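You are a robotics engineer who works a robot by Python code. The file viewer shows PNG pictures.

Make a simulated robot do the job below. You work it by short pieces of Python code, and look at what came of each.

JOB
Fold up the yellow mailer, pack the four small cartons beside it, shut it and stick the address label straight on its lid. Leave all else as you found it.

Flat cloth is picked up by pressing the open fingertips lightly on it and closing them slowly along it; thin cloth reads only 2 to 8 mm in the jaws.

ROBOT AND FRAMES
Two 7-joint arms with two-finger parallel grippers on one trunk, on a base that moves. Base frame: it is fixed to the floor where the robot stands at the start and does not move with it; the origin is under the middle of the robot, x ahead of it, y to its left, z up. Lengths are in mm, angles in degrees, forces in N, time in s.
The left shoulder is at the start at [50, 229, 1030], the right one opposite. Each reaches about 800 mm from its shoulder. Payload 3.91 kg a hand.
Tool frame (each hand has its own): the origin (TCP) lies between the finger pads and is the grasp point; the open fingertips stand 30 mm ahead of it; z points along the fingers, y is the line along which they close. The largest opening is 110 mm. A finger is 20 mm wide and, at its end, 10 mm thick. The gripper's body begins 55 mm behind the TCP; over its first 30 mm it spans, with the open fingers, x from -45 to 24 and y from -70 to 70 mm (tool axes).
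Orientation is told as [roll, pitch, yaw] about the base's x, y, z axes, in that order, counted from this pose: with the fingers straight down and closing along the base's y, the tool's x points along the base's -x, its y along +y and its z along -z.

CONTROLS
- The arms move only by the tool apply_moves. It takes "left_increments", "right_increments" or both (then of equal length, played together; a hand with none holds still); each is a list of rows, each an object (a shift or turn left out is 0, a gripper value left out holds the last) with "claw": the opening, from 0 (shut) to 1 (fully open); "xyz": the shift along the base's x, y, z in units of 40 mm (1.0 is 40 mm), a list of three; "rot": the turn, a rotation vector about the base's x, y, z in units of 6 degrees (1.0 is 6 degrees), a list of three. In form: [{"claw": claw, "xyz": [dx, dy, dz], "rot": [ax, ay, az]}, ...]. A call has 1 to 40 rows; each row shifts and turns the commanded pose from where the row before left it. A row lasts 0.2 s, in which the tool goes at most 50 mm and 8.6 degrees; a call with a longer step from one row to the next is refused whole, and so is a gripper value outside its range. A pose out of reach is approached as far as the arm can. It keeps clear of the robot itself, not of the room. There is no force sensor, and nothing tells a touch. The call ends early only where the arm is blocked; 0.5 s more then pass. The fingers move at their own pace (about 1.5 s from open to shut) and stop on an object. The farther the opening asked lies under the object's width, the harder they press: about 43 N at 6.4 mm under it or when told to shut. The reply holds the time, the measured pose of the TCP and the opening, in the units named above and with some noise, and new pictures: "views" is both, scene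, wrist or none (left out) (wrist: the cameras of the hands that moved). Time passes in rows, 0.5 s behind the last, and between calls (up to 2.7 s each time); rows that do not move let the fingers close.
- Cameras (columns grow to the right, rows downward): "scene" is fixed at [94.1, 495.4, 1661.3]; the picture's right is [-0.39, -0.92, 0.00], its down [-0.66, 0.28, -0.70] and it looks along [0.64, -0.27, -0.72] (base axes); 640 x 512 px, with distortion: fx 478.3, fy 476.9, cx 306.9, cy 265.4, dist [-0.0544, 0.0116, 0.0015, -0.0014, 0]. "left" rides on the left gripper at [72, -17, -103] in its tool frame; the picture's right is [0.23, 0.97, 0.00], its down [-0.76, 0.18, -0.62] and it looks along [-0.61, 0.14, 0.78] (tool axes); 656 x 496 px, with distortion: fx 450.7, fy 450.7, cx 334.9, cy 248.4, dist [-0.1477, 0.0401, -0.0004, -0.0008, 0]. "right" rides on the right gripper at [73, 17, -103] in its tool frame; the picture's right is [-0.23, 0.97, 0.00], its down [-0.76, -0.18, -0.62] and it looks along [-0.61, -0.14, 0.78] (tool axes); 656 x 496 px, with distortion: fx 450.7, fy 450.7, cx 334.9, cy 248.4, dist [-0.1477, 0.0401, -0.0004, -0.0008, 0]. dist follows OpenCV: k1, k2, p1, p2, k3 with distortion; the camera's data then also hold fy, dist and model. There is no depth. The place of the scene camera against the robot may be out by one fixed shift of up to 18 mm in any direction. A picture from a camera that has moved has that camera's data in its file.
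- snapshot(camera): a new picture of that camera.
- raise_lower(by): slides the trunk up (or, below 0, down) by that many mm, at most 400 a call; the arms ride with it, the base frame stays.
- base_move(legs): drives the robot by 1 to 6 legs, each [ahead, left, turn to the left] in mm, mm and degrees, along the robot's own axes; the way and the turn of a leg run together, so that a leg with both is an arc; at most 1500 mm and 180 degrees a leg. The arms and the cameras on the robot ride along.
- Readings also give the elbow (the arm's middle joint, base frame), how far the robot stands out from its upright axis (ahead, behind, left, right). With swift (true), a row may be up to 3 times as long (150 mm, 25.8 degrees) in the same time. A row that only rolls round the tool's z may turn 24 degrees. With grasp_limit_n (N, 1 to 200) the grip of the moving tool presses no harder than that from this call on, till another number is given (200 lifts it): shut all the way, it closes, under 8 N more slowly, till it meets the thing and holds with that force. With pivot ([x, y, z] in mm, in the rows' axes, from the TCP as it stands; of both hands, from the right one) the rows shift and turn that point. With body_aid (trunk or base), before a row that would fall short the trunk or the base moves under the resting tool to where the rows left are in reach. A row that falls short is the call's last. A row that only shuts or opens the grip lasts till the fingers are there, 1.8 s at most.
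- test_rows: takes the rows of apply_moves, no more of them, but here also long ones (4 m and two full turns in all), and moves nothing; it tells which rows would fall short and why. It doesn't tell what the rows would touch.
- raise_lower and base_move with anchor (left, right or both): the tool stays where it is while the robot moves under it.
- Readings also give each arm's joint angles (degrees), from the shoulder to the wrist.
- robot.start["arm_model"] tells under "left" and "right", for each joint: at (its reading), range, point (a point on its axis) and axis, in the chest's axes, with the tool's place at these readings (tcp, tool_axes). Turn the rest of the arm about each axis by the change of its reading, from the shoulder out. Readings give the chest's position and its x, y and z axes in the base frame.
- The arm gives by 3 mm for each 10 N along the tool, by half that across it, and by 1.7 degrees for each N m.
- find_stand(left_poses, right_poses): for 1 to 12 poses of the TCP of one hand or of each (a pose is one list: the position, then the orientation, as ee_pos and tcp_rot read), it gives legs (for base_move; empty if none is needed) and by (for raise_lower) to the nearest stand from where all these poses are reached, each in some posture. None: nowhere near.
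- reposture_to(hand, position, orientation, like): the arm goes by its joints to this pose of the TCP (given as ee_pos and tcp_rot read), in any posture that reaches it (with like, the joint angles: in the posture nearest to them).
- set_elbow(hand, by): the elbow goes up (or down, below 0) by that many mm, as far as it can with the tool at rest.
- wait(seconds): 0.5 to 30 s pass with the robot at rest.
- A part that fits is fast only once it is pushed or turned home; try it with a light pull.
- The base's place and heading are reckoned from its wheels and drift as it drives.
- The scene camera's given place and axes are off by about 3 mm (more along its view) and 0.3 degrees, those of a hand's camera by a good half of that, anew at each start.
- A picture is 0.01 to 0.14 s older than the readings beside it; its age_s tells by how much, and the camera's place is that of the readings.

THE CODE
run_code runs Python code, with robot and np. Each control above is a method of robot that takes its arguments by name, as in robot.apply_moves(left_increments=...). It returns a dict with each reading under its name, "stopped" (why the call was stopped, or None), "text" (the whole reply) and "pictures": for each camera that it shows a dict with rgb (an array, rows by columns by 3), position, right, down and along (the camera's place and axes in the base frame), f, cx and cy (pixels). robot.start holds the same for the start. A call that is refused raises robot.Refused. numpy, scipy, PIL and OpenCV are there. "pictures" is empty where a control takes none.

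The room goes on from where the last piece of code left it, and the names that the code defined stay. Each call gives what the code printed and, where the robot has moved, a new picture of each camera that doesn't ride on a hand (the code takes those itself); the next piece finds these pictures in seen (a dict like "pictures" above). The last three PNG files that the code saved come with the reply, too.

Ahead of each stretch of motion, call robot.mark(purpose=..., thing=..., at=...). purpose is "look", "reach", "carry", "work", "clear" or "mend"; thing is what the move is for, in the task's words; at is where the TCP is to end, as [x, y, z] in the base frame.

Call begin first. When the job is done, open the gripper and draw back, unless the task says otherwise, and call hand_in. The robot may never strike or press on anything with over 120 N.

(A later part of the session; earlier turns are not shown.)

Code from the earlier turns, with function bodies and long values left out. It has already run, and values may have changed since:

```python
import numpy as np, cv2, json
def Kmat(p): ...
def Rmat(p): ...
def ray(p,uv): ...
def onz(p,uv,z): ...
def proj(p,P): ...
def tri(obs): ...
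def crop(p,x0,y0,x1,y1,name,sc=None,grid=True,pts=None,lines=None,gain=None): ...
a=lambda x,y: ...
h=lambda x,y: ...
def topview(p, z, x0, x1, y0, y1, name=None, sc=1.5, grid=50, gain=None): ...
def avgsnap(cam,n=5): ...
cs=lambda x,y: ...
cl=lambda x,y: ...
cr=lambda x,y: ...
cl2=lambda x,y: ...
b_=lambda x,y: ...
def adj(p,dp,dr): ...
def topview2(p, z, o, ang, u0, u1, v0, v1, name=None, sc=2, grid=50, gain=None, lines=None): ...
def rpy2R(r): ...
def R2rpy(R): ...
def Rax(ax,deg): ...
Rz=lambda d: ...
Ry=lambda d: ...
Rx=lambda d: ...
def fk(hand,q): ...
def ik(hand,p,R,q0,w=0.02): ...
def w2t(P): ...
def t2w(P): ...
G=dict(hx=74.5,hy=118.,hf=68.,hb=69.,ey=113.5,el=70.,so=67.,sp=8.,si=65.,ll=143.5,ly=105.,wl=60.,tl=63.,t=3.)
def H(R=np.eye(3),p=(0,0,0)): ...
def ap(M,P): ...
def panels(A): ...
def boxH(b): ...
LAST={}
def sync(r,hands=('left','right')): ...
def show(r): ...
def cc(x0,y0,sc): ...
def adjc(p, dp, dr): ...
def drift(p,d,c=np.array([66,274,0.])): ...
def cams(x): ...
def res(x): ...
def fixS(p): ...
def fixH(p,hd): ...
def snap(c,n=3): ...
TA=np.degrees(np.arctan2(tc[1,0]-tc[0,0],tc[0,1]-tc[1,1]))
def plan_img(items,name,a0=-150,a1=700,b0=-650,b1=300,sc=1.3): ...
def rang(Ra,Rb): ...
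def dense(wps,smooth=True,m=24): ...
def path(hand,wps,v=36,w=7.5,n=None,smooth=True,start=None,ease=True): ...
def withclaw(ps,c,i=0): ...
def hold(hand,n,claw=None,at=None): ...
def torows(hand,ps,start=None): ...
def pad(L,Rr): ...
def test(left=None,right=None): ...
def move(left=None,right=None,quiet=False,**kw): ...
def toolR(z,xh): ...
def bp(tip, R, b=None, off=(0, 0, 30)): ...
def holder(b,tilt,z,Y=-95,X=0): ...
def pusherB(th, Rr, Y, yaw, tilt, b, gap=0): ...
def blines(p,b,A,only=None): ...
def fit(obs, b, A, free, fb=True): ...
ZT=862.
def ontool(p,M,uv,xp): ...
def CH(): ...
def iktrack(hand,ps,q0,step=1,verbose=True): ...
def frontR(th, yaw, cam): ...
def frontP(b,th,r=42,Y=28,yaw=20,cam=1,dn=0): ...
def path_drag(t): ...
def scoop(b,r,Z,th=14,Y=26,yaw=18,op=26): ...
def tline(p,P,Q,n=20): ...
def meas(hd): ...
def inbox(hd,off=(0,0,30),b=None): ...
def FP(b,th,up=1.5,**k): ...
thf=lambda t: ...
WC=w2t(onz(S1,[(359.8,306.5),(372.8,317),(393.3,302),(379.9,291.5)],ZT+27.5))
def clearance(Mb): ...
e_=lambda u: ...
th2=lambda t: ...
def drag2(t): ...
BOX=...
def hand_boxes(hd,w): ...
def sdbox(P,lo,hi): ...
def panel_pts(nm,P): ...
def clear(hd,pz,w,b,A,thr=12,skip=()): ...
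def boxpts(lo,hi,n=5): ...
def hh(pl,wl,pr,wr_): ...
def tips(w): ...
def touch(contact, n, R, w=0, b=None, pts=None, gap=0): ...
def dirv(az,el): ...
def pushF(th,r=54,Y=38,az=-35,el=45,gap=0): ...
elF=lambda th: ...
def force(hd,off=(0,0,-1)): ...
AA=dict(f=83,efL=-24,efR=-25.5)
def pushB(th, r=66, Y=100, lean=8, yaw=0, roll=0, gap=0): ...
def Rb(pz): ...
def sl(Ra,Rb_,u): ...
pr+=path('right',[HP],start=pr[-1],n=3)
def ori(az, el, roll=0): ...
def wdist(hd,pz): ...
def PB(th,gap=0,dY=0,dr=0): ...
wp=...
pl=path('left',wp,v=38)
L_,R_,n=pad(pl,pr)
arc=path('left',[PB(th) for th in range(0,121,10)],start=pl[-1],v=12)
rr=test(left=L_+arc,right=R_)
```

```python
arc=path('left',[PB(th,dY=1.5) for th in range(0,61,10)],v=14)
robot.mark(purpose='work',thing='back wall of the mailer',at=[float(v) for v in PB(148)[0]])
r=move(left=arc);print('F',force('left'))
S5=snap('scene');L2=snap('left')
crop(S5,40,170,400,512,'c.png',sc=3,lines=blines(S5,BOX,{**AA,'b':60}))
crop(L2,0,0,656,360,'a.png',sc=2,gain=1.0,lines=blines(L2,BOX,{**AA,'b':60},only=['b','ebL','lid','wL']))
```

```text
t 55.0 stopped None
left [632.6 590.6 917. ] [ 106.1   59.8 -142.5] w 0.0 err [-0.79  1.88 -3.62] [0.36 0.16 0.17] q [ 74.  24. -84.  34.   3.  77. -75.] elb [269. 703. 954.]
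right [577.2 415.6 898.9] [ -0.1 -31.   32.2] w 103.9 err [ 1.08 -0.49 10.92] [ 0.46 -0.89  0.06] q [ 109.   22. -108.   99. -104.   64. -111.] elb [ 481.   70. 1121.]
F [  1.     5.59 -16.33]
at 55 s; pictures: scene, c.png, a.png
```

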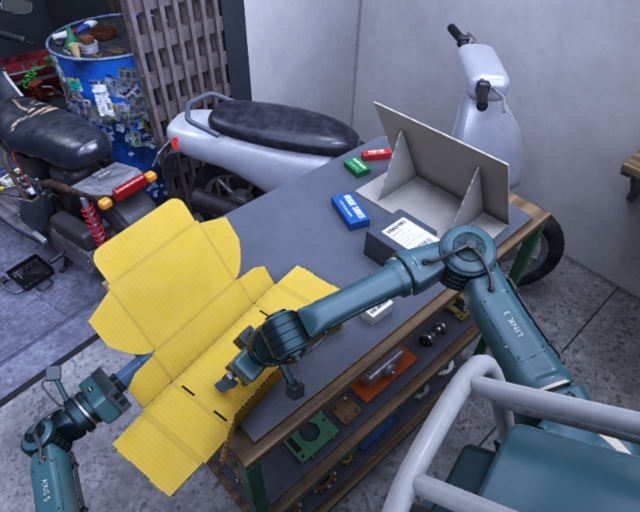

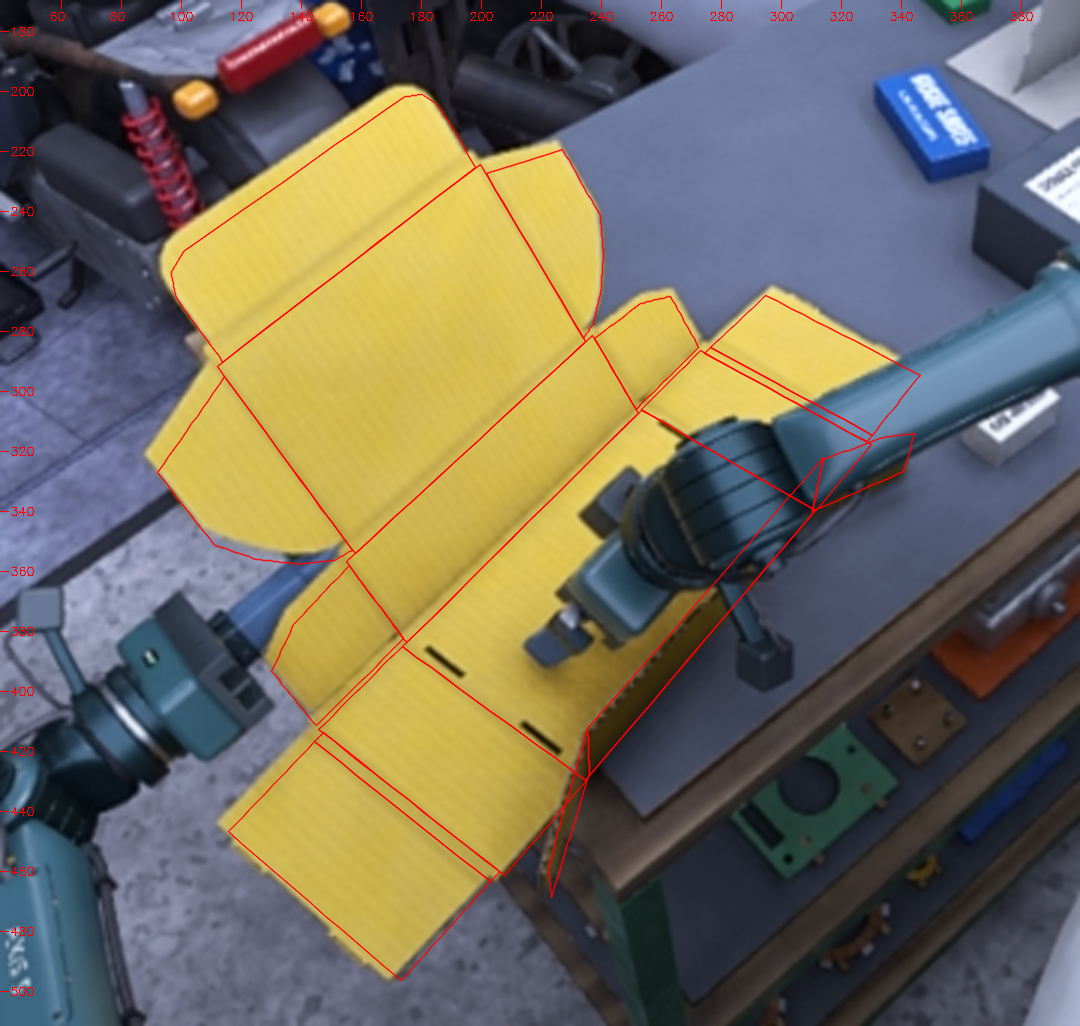

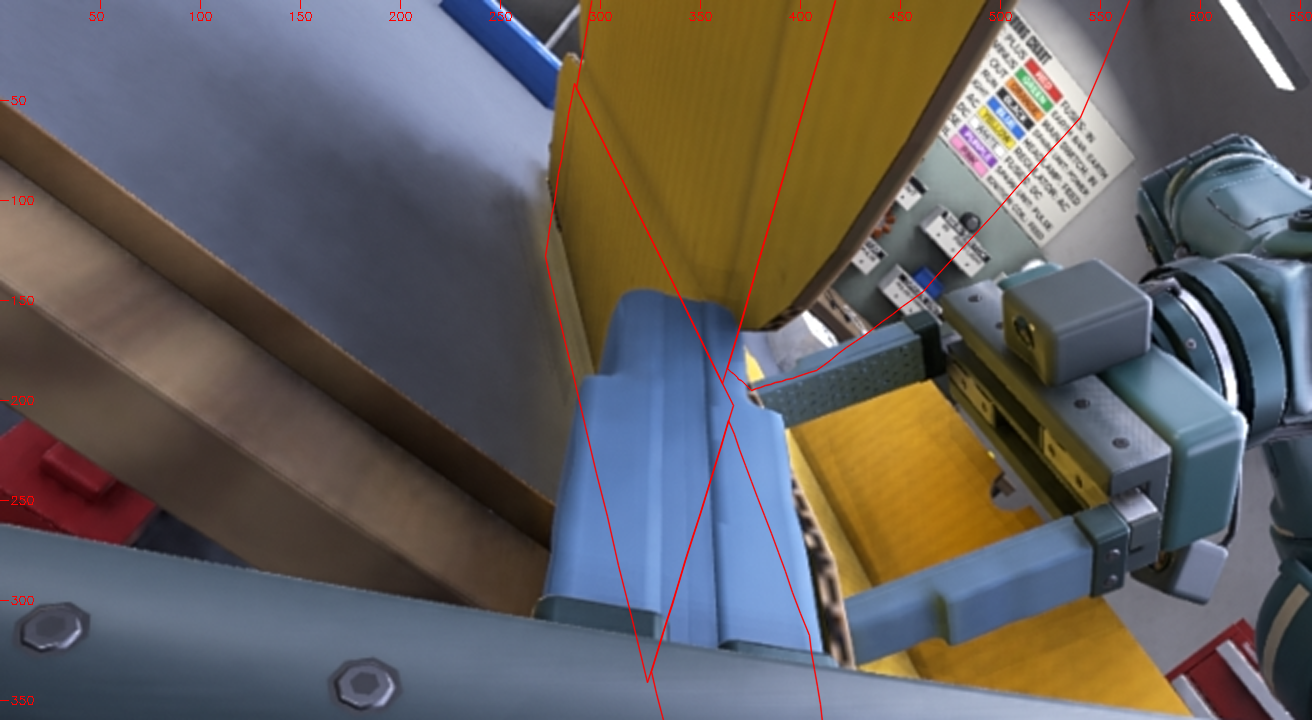

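```python
def PB(th,gap=0,dY=0,dr=0):
    r_=dr+np.interp(th,[60,75,100,150],[76.5,68,61,54]);Y=dY+np.interp(th,[60,90,135],[101.5,98,86]);lean=np.interp(th,[0,50,90,135],[9,10,17,43]);yaw=np.interp(th,[0,30,60,90,120,148],[7,8,3,-6,-6,0])
    z=Ry(-th)@Rz(yaw)@Rx(-lean)@np.array([0,-1.,0]); ca=np.radians(np.interp(th,[0,110,148],[5,50,35]))
    R=toolR(z,[np.sin(ca),0,np.cos(ca)])
    n=Ry(-th)@np.array([0,0,-1.]); c=np.array([G['hx'],Y,1.3])+Ry(-th)@np.array([r_,0,-1.3])
    return touch(c,n,R,gap=gap)
arc=path('left',[PB(th) for th in list(range(65,120,5))+[119]],v=14,w=6)
test(left=arc)
r=move(left=arc);print('F',force('left'))
S5=snap('scene');L2=snap('left');R5=snap('right')
crop(S5,40,170,400,512,'c.png',sc=3,lines=blines(S5,BOX,{**AA,'b':117}))
crop(L2,0,0,656,360,'a.png',sc=2,gain=1.0,lines=blines(L2,BOX,{**AA,'b':117},only=['b','ebL','lid','wL']))
crop(R5,0,0,656,360,'b.png',sc=2,gain=1.0,lines=blines(R5,BOX,{**AA,'b':117},only=['b','ebL','ebR','lid','base']))
```

```text
9 rows: every row is in reach
t 57.2 stopped None
left [595.9 546.7 932.2] [ 64.7  36.9 168.1] w 0.0 err [1.47 1.02 2.07] [-0.21 -0.12  0.04] q [ 90.  23. -99.  40. -13.  85. -45.] elb [ 286.  698. 1027.]
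right [577.9 414.6 894.4] [ -0.1 -30.8  32.3] w 103.9 err [ 1.78 -1.49  6.42] [ 0.35 -0.72  0.16] q [ 109.   22. -108.   99. -104.   63. -111.] elb [ 480.   71. 1123.]
F [ 9.09 -4.78 18.24]
at 57 s; pictures: scene, c.png, a.png, b.png
```

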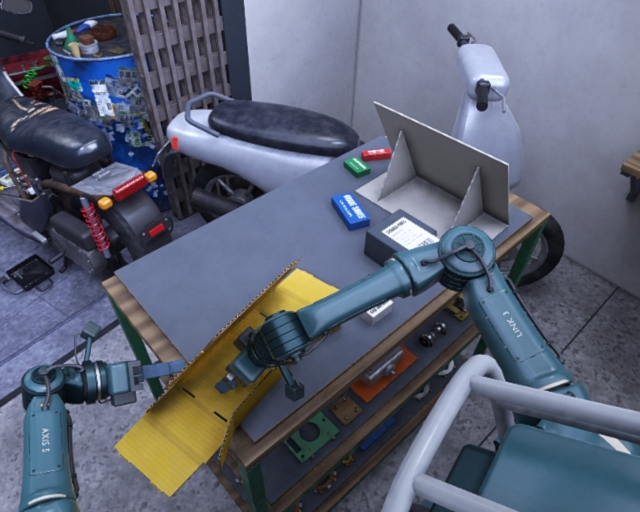

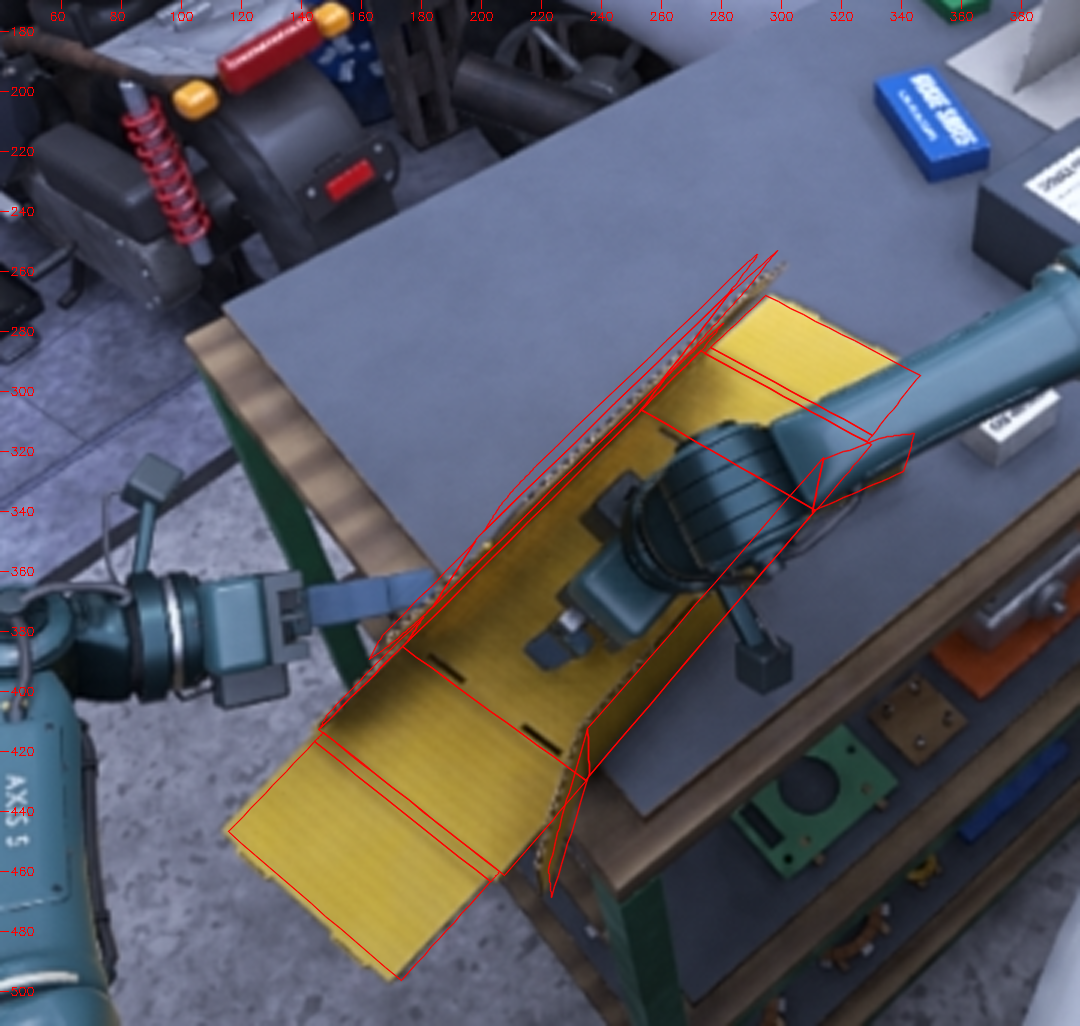

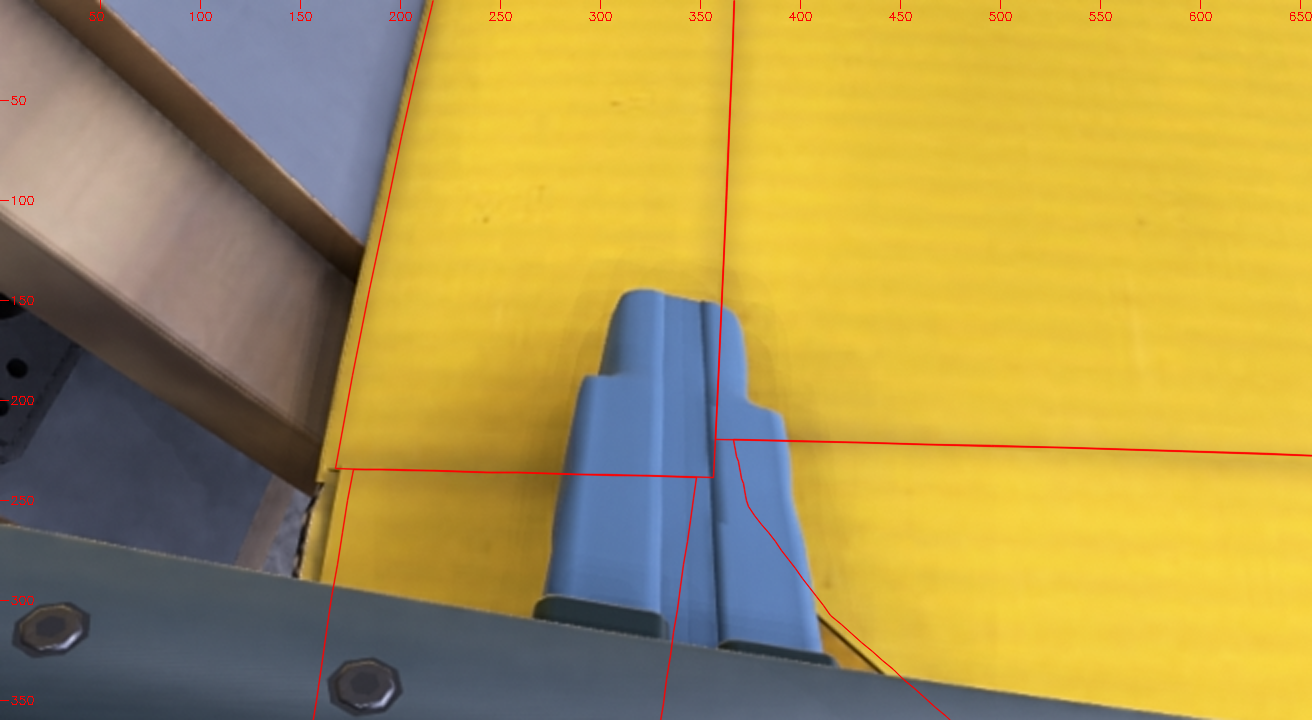

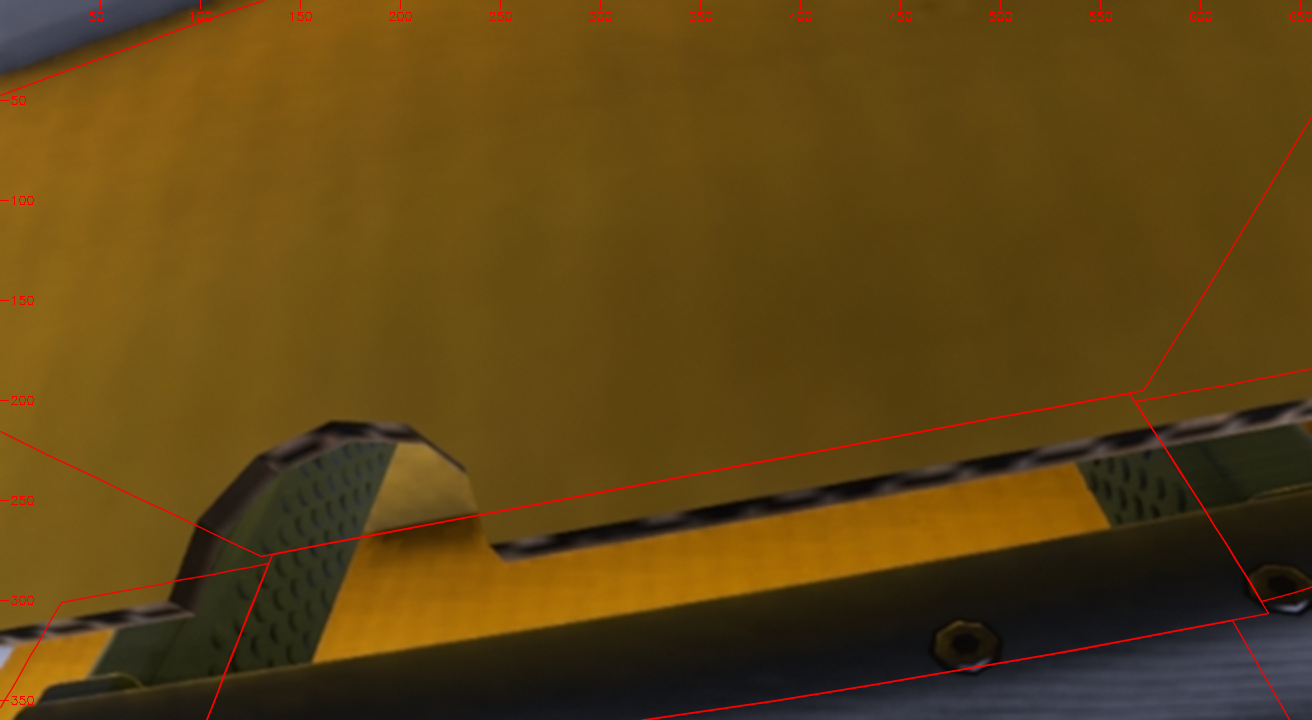

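```python
def PB2(th,Y=48,r_=58,lean=38,yaw=-18,gap=0):
    R=Ry(-th)@Rz(yaw)@Rx(-lean)@toolR([0,-1,0],[0,0,-1])
    n=Ry(-th)@np.array([0,0,-1.]); c=np.array([G['hx'],Y,1.3])+Ry(-th)@np.array([r_,0,-1.3])
    return touch(c,n,R,gap=gap)
def PB3(th,gap=0): return PB2(th,Y=48,r_=np.interp(th,[120,150],[58,55]),lean=np.interp(th,[120,145],[38,46]),yaw=np.interp(th,[120,150],[-18,-10]),gap=gap)
for th in (120,135,150):
    print(th,round(wdist('left',PB3(th))),[c for c in clear('left',PB3(th),0,BOX,{**AA,'b':th,'ebL':-np.interp(th,[135,150],[0,35])},thr=12) if 'tip' not in c[1] or c[2]=='TABLE'][:4])
sl1=path('left',[PB3(121)],v=12,w=5)
for p_ in sl1: print([c for c in clear('left',p_,0,BOX,{**AA,'b':120},thr=8) if 'tip' not in c[1] or c[2]=='TABLE'][:4])
HO=holder(BOX,30,-2,Y=-232,X=0)
so=withclaw(path('right',[HO],v=30),14,2)
for i,p_ in enumerate(so): print(i,[c for c in clear('right',p_,max(14,104-15*max(0,i-2)),BOX,{**AA,'b':121},thr=10,skip=['base','oR','sR','iR']) if c[2]!='TABLE'])
print([c for th in (130,140,150) for c in clear('right',HO,14,BOX,{**AA,'b':th},thr=14,skip=['base','oR','sR','iR']) if c[2]!='TABLE'])
fin=path('left',[PB3(th) for th in (130,140,152)],start=sl1[-1],v=10)
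test(left=sl1+hold('left',len(so),at=sl1[-1])+fin,right=hold('right',len(sl1))+so)
```

```text
120 589 []
135 568 []
150 540 [(9.0, 'body', 'ebL')]
[]
[]
[]
[]
[]
[]
[]
0 []
1 []
2 []
3 []
4 []
5 []
6 []
7 []
8 []
9 []
[(5.7, 'body', 'wR'), (5.7, 'body', 'wR'), (5.7, 'body', 'wR')]
23 rows: every row is in reach
at 57 s; pictures: scene
```

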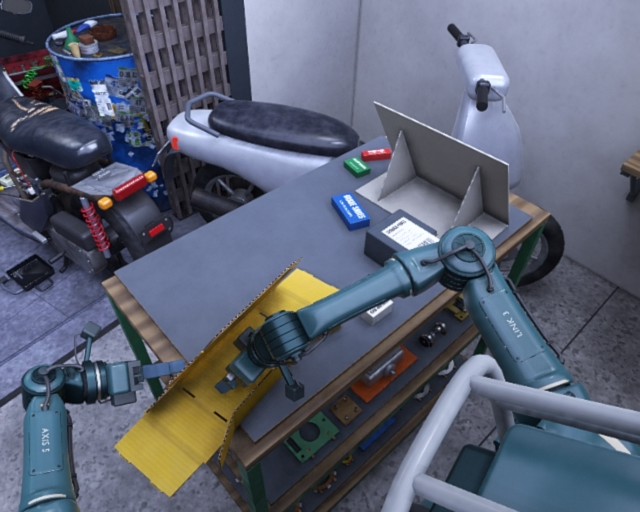

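```python
def PB3(th,gap=0): return PB2(th,Y=48,r_=np.interp(th,[120,150],[56.5,54]),lean=np.interp(th,[120,145],[38,46]),yaw=np.interp(th,[120,150],[-18,-10]),gap=gap)
sl1=path('left',[PB2(121,r_=60)],v=12,w=5); sl1+=path('left',[PB3(122)],start=sl1[-1],n=1)
HO=holder(BOX,30,-1.5,Y=-235,X=0)
so=withclaw(path('right',[holder(BOX,30,-1.5,Y=-20,X=0),HO],v=30),12,2)
r=move(left=sl1,right=hold('right',len(sl1))+so);print('F',force('left'))
S5=snap('scene');L2=snap('left')
crop(S5,40,170,400,512,'c.png',sc=3,lines=blines(S5,BOX,{**AA,'b':121}))
crop(L2,0,0,656,360,'a.png',sc=2,gain=1.0,lines=blines(L2,BOX,{**AA,'b':121},only=['b','ebL','lid','wL']))
```

```text
t 61.2 stopped None
left [612.7 506.2 930.2] [ 56.7  14.7 174. ] w 0.0 err [-1.4   0.97 -1.59] [ 0.09  0.06 -0.05] q [  96.   16. -109.   40.  -14.   80.  -19.] elb [ 305.  665. 1060.]
right [709.3 206.5 895.6] [  0.6 -30.1  32.1] w 11.9 err [0.36 2.22 4.62] [0.49 0.19 0.31] q [ 108.   52. -110.   92.  -93.   57. -152.] elb [ 449.  -83. 1087.]
F [-5.26  8.98 -4.98]
at 61 s; pictures: scene, c.png, a.png
```

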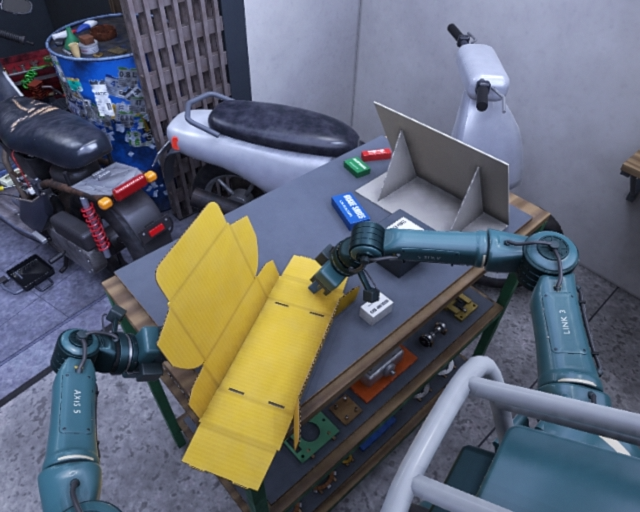

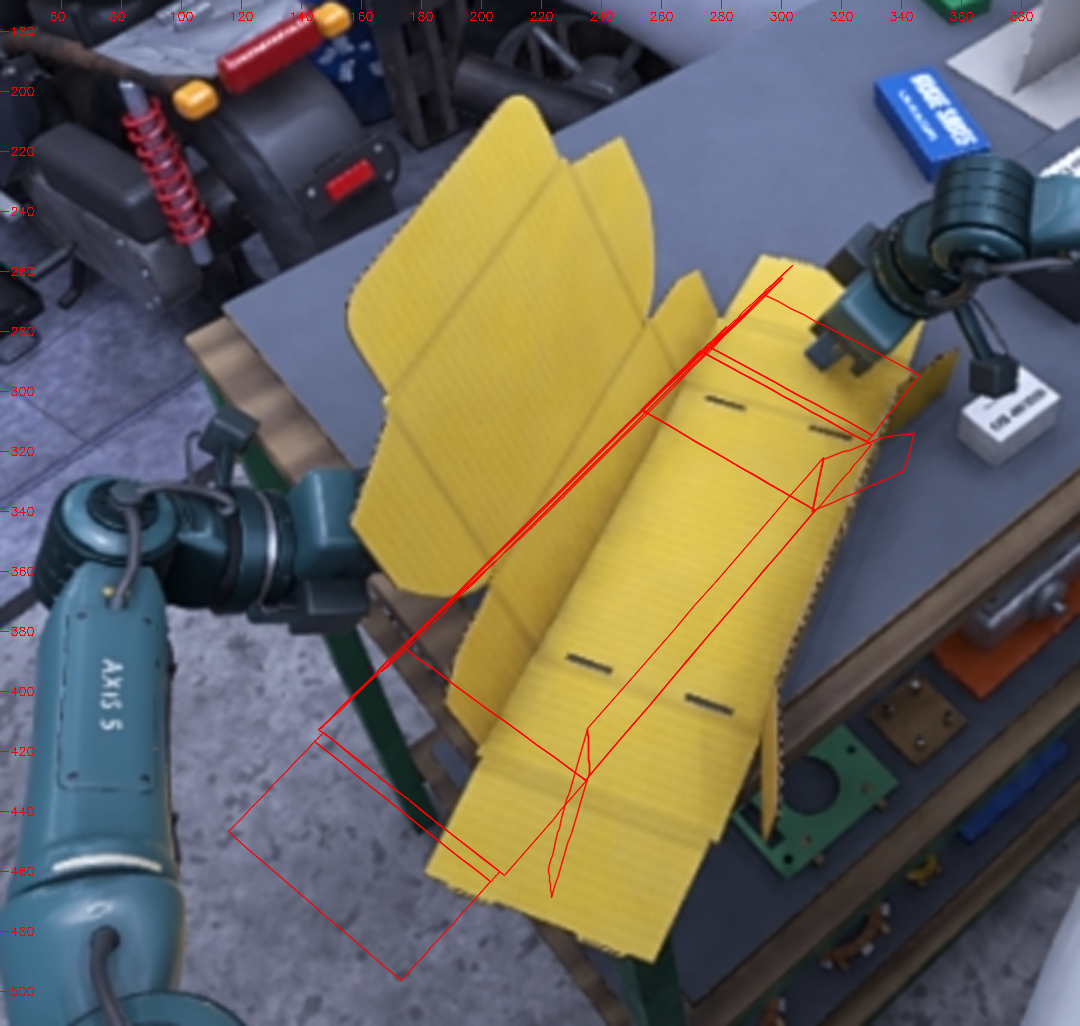

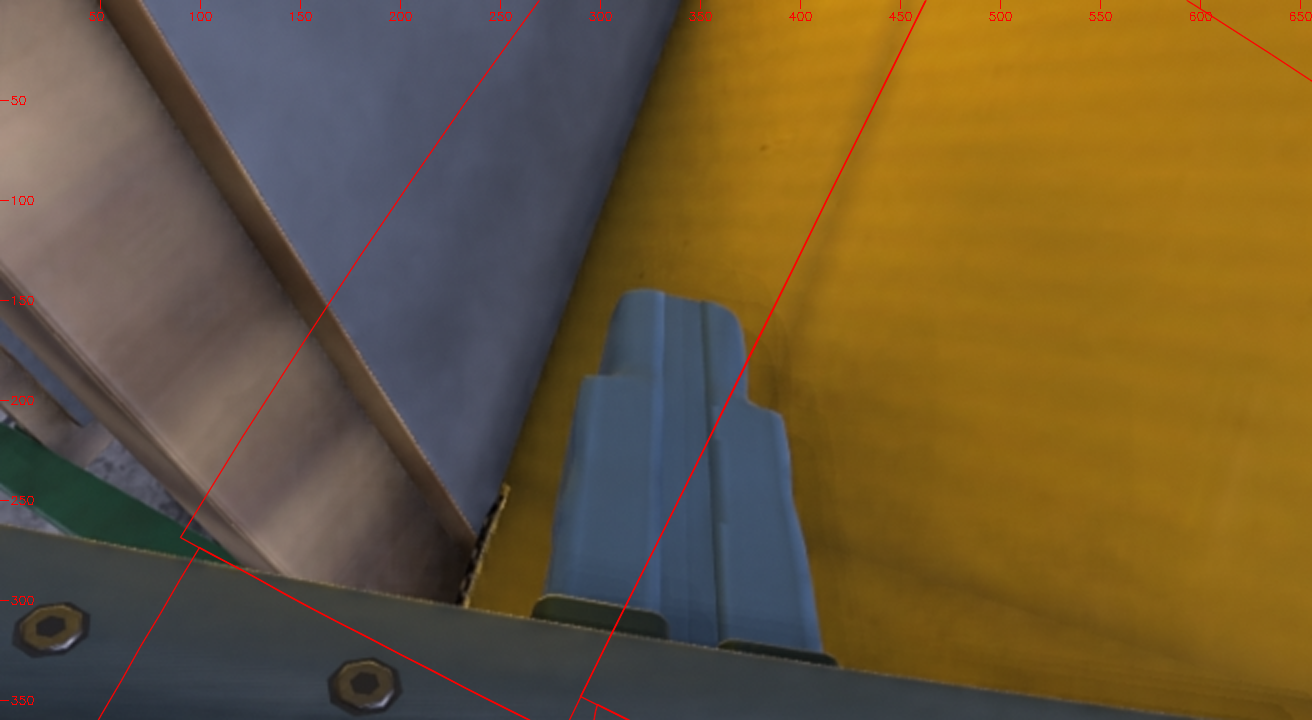

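```python
c8=cc(40,170,3)
BOX,AA=fit([(S5,c8(705,399),'base',(55,-107.8,1.3)),(S5,c8(853,438),'base',(-55,-107.8,1.3)),(S5,c8(566,657),'base',(55,107.8,1.3)),(S5,c8(733,712),'base',(-55,107.8,1.3)),
 (S5,c8(426,872),'iL',(69,66,1.3)),(S5,c8(653,962),'iL',(-69,66,1.3)),(S5,c8(762,256),'iR',(69,-66,1.3)),
 (S5,c8(622,138),'wR',(117,-60,1.3)),(S5,c8(352,522),'wL',(117,60,1.3)),(S5,c8(385,400),'lid',(143.5,105,1.3)),(S5,c8(567,160),'lid',(143.5,-105,1.3)),(S5,c8(697,270),'ebR',(50,-71.5,1.3)),(S5,c8(445,703),'ebL',(50,71.5,1.3)),
 (S5,c8(492,573),'b',(69,110,1.3)),(S5,c8(650,318),'b',(69,-110,1.3)),(S5,c8(958,350),'efR',(-50,-71.5,0)),(S5,c8(778,678),'f',(-68,112,0))],BOX+[-20,-50,14],{**AA,'b':68},['b','lid','f','efR'])
print(w2t(np.r_[BOX[:2],ZT]),BOX[2]-TA)
crop(S5,130,170,400,500,'c.png',sc=4,lines=blines(S5,BOX,AA),pts=proj(S5,t2w(WC)))
print(inbox('left')[0],inbox('right')[0])
```

```text
box [596.08 341.72  47.04] {'b': 72.0, 'lid': 1.1, 'f': 80.7, 'efR': -21.9} res [-0.1 -0.2 -0.4  1.   0.6 -1.5  0.4 -0.7 -0.6 -1.  -0.  -0.8  0.2 -0.1  0.4 -1.  -1.4  1.1  0.6  1.5 -0.  -0.3  0.8 -0.1 -0.4  0.3  0.2  1.9 -0.6  0.8  0.6
 -0.8  0.2 -0.3]
[ 115.03 -147.74    0.  ] 28.404577975037284
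[114.17  81.51  52.27] [  -7.17 -178.59    7.65]
at 61 s; pictures: c.png
```

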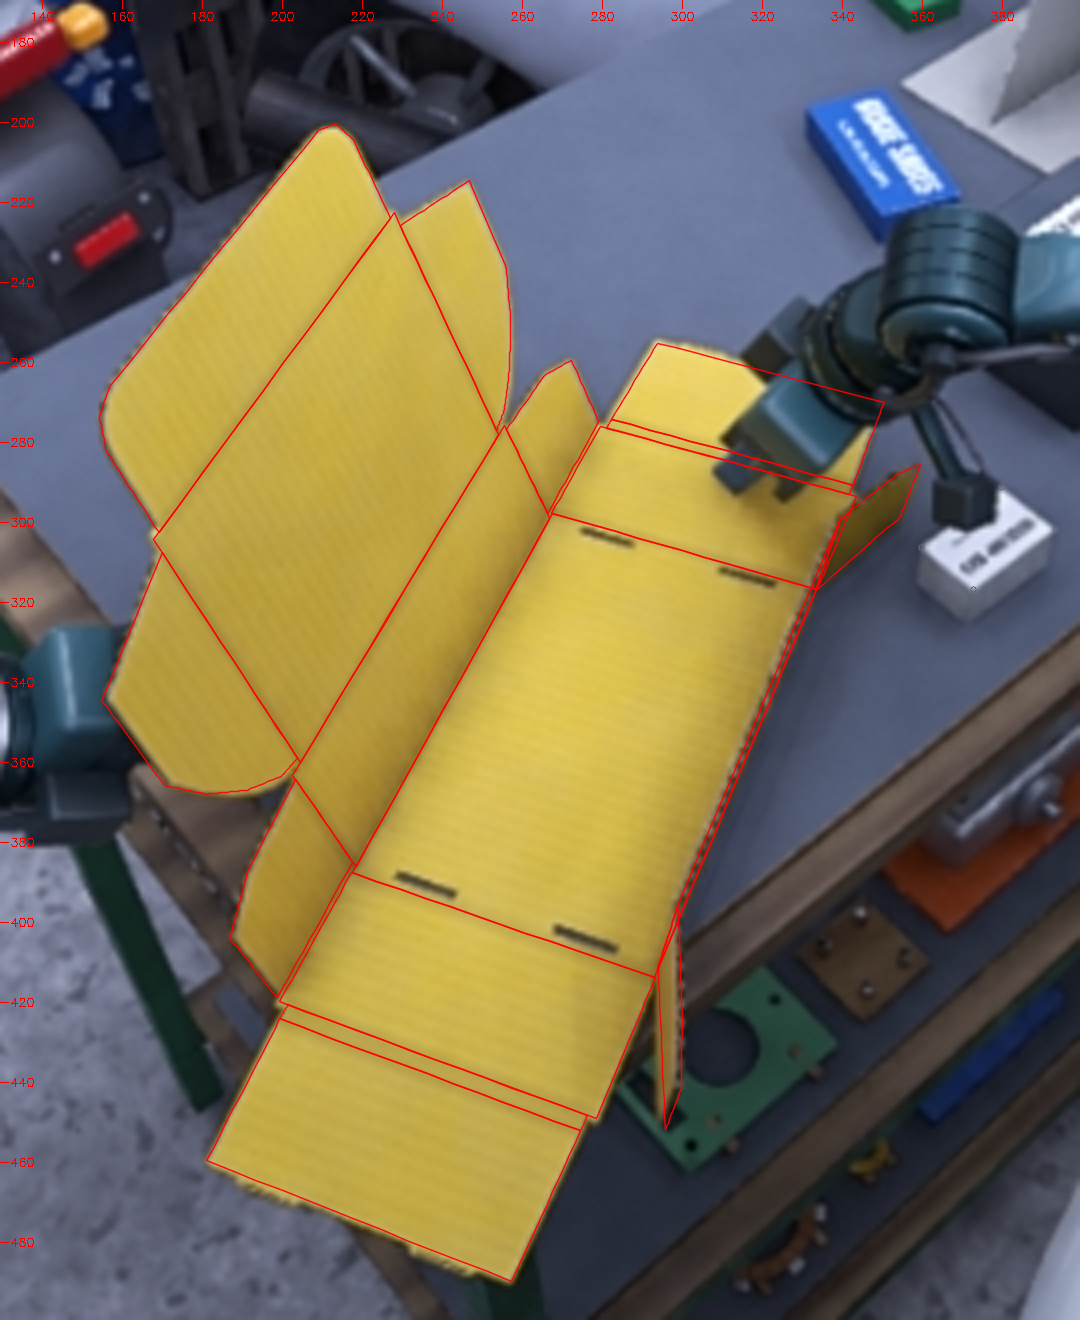

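```python
def mp(hd): M=meas(hd); return [M[:3,3],M[:3,:3]]
print(clear('left',mp('left'),0,BOX,AA,thr=20)); print(clear('right',mp('right'),12,BOX,AA,thr=20))
crop(S5,100,300,230,410,'c.png',sc=9,lines=blines(S5,BOX,AA))
crop(L2,0,0,656,496,'a.png',sc=2,gain=.7,lines=blines(L2,BOX,AA,only=['b','ebL','lid','wL']))
R5=snap('right');crop(R5,0,0,656,360,'b.png',sc=2,gain=1.0,lines=blines(R5,BOX,AA))
```

```text
[(-7.8, 'body', 'wL'), (7.8, 'tip+', 'b'), (9.9, 'tip+', 'lid'), (14.6, 'fin+', 'lid'), (14.6, 'fin+', 'wL'), (15.2, 'tip+', 'wL'), (15.6, 'tip-', 'b'), (17.0, 'body', 'lid'), (19.7, 'tip-', 'lid'), (20.0, 'fin+', 'b')]
[(-0.6, 'tip-', 'sR'), (-0.0, 'tip+', 'oR'), (0.1, 'tip-', 'iR'), (0.1, 'tip-', 'oR'), (2.0, 'tip-', 'TABLE'), (2.2, 'tip+', 'TABLE'), (11.1, 'tip+', 'sR'), (17.5, 'tip+', 'iR')]
at 61 s; pictures: c.png, a.png, b.png
```

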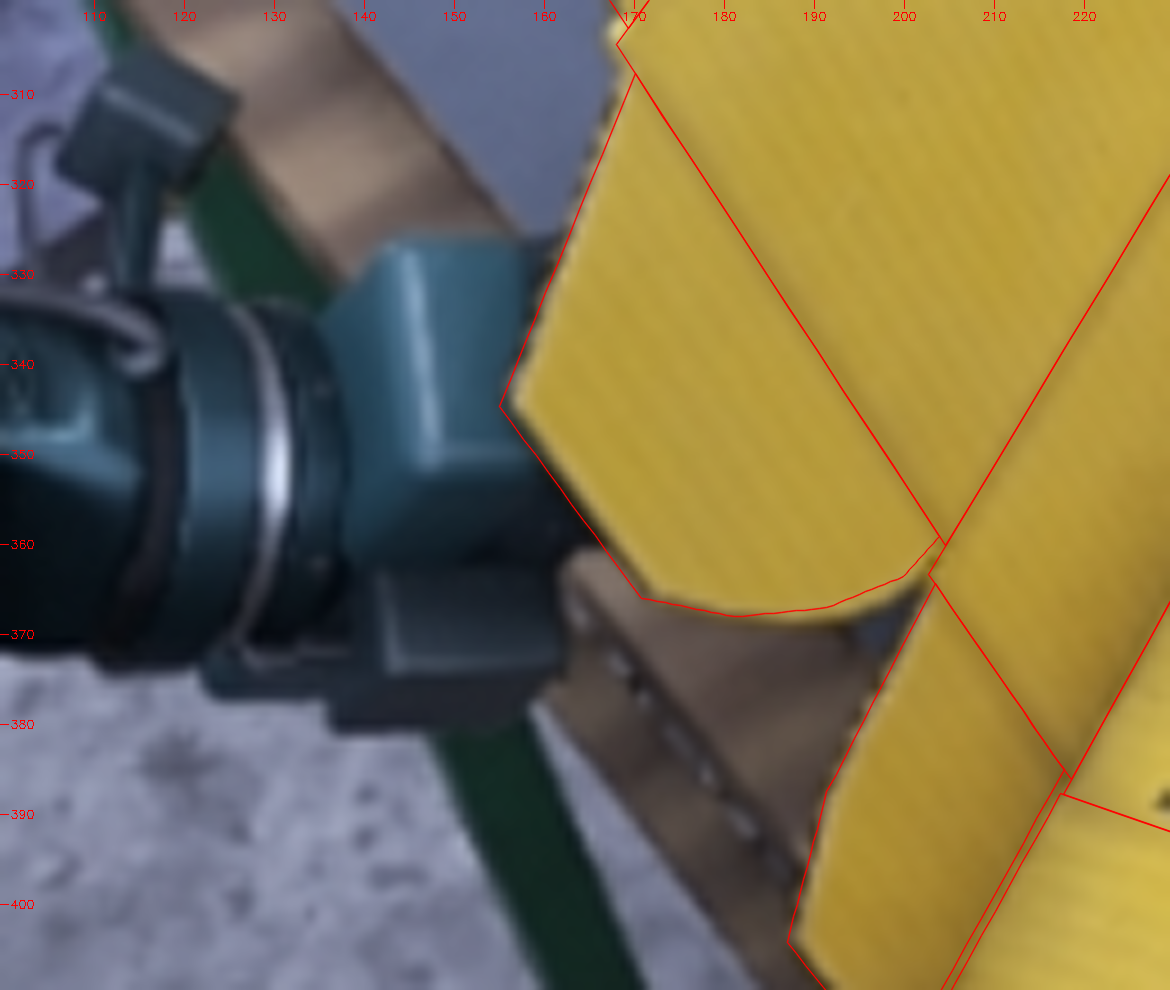

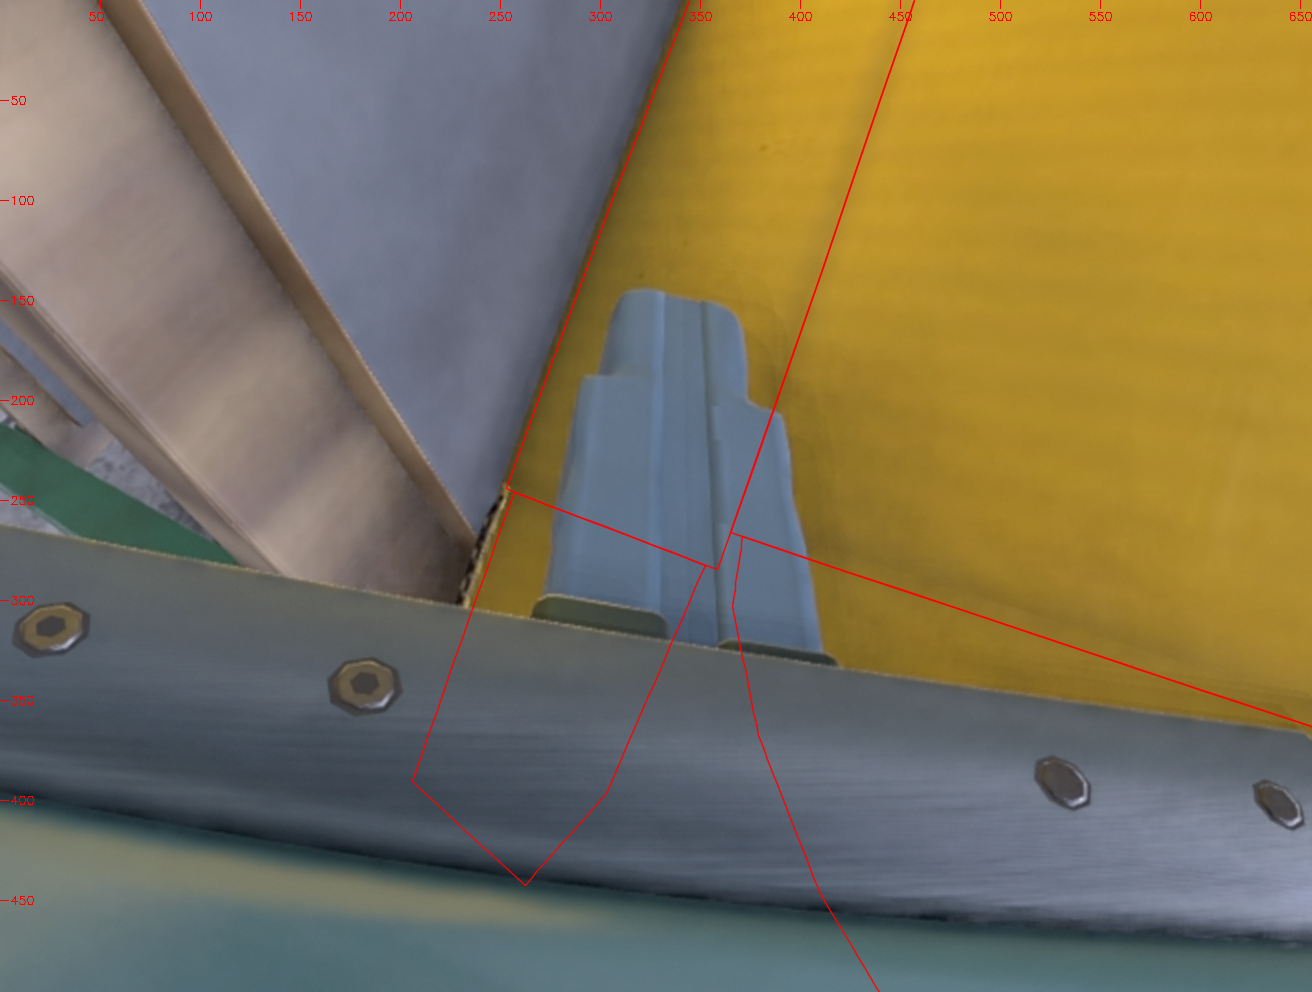

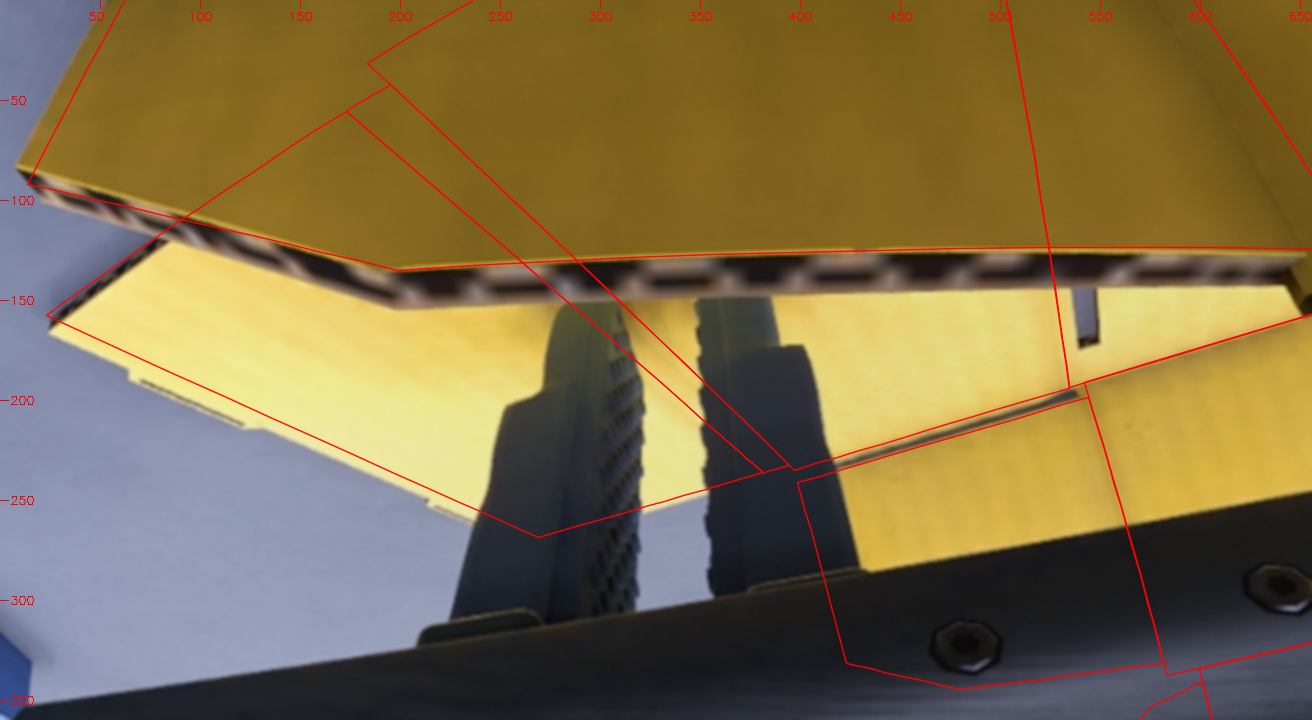

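```python
def PB(th,gap=0,dY=0,dr=0):
    r_=dr+np.interp(th,[60,100,150],[63,58,54]);Y=dY+np.interp(th,[60,90,135],[97,95,84]);lean=np.interp(th,[60,90,135],[14,20,44]);yaw=np.interp(th,[60,90,120,148],[-10,-12,-10,-5])
    z=Ry(-th)@Rz(yaw)@Rx(-lean)@np.array([0,-1.,0]); ca=np.radians(np.interp(th,[60,110,148],[55,58,35]))
    R=toolR(z,[np.sin(ca),0,np.cos(ca)])
    n=Ry(-th)@np.array([0,0,-1.]); c=np.array([G['hx'],Y,1.3])+Ry(-th)@np.array([r_,0,-1.3])
    return touch(c,n,R,gap=gap)
for th in (60,70,90,105,120,135,148):
    print(th,round(wdist('left',PB(th))),[c for c in clear('left',PB(th),0,BOX,{**AA,'b':th,'lid':0},thr=8) if 'tip' not in c[1] or c[2]=='TABLE'][:4])
for X_,tl in ((0,30),(0,38),(0,42),(-8,38),(-12,40)):
    hp=holder(BOX,tl,2,Y=30,X=X_)
    lim=next(th for th in range(90,160) if [c for c in clear('right',hp,104,BOX,{**AA,'b':th,'lid':0},thr=0,skip=['base','f','efL','efR','oR','oL']) if c[2]!='TABLE'])
    ff=next(f for f in range(81,20,-1) if not [c for c in clear('right',hp,104,BOX,{**AA,'f':f},thr=0,skip=['base','oR','oL']) if c[2]!='TABLE'])
    ld=next(l for l in range(0,-60,-1) if not [c for c in clear('right',hp,104,BOX,{**AA,'b':147,'lid':l},thr=0,skip=['base','f','efL','efR','oR','oL']) if c[2]!='TABLE'])
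    print(X_,tl,'lid touches at',lim,'front wall',ff,'reverse',ld,[c for c in clear('right',hp,104,BOX,{**AA,'f':ff},thr=25,skip=['base','oR','oL']) if 'tip' not in c[1]][:4])
```

```text
60 500 [(-0.0, 'fin+', 'ebL'), (5.9, 'fin+', 'wL'), (6.2, 'body', 'ebL')]
70 495 [(2.2, 'fin+', 'ebL'), (7.0, 'body', 'ebL'), (7.9, 'fin+', 'wL')]
90 480 [(7.3, 'fin+', 'ebL')]
105 484 []
120 484 []
135 482 []
148 455 []
0 30 lid touches at 125 front wall 81 reverse -41 [(17.4, 'body', 'f'), (24.4, 'fin+', 'TABLE'), (24.4, 'fin-', 'TABLE')]
0 38 lid touches at 131 front wall 81 reverse -31 [(4.3, 'body', 'f'), (15.2, 'car+', 'f'), (15.2, 'car-', 'f'), (20.1, 'car+', 'efL')]
0 42 lid touches at 134 front wall 78 reverse -26 [(0.6, 'body', 'f'), (13.4, 'car+', 'f'), (13.4, 'car-', 'f'), (18.3, 'car+', 'efL')]
-8 38 lid touches at 133 front wall 79 reverse -25 [(0.1, 'body', 'f'), (10.2, 'car+', 'f'), (10.2, 'car-', 'f'), (16.6, 'car+', 'efL')]
-12 40 lid touches at 135 front wall 73 reverse -21 [(0.2, 'body', 'f'), (10.5, 'car+', 'f'), (10.5, 'car-', 'f'), (16.6, 'car+', 'efL')]
at 61 s; pictures: none, as the robot has not moved
```

```python
AA.update(b=62,lid=0)
pre=PB(60,gap=6)
pl=path('left',[pre],v=15,w=7)
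HP=holder(BOX,40,-5,Y=30,X=-12)
pr=hold('right',2)+path('right',[bp([-5,-170,35],Rb(holder(BOX,30,0))),holder(BOX,36,22,Y=-60,X=0),holder(BOX,40,14,Y=28,X=-8)],v=32); pr+=path('right',[HP],start=pr[-1],n=3); withclaw(pr,104,4)
L_,R_,n=pad(pl,pr)
print([(i,[c for c in clear('right',R_[i],min(104,12+15*max(0,i-3)),BOX,AA,thr=6,skip=['base','oR','sR','iR']) if c[2]!='TABLE'][:3]) for i in range(n)])
arc=path('left',[PB(th) for th in range(60,151,10)],start=pl[-1],v=12)
rr=test(left=L_+arc,right=R_)
if 'every row' in rr['text']:
    robot.mark(purpose='mend',thing='base of the mailer',at=[float(v) for v in HP[0]])
    r=move(left=pl,right=pr)
    S5=snap('scene');L2=snap('left')
    crop(S5,130,170,400,500,'c.png',sc=4,lines=blines(S5,BOX,AA))
    crop(L2,0,0,656,360,'a.png',sc=2,gain=.8,lines=blines(L2,BOX,AA,only=['b','ebL','lid','wL']))
```

```text
[(0, []), (1, []), (2, []), (3, []), (4, []), (5, []), (6, []), (7, []), (8, []), (9, []), (10, [(5.8, 'body', 'f')]), (11, [(2.8, 'body', 'f')]), (12, [(-2.3, 'body', 'f')]), (13, [(-7.4, 'body', 'f'), (2.6, 'car+', 'f'), (2.6, 'car-', 'f')]), (14, [(-12.5, 'body', 'f'), (-0.3, 'car+', 'f'), (-0.3, 'car-', 'f')])]
25 rows: every row is in reach
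t 64.4 stopped None
left [593.  522.5 909.5] [  88.2   36.  -151.1] w 0.0 err [-0.1  -0.42 -0.01] [ 0.06 -0.06  0.01] q [ 75.  40. -87.  76.  -2.  43. -48.] elb [210. 758. 963.]
right [554.3 340.9 894.5] [ -0.3 -40.6  47.4] w 103.8 err [1.5  1.62 8.73] [ 0.28 -0.58  0.17] q [ 108.   44. -110.  121. -118.   52. -119.] elb [ 461.  -41. 1098.]
at 64 s; pictures: scene, c.png, a.png
```

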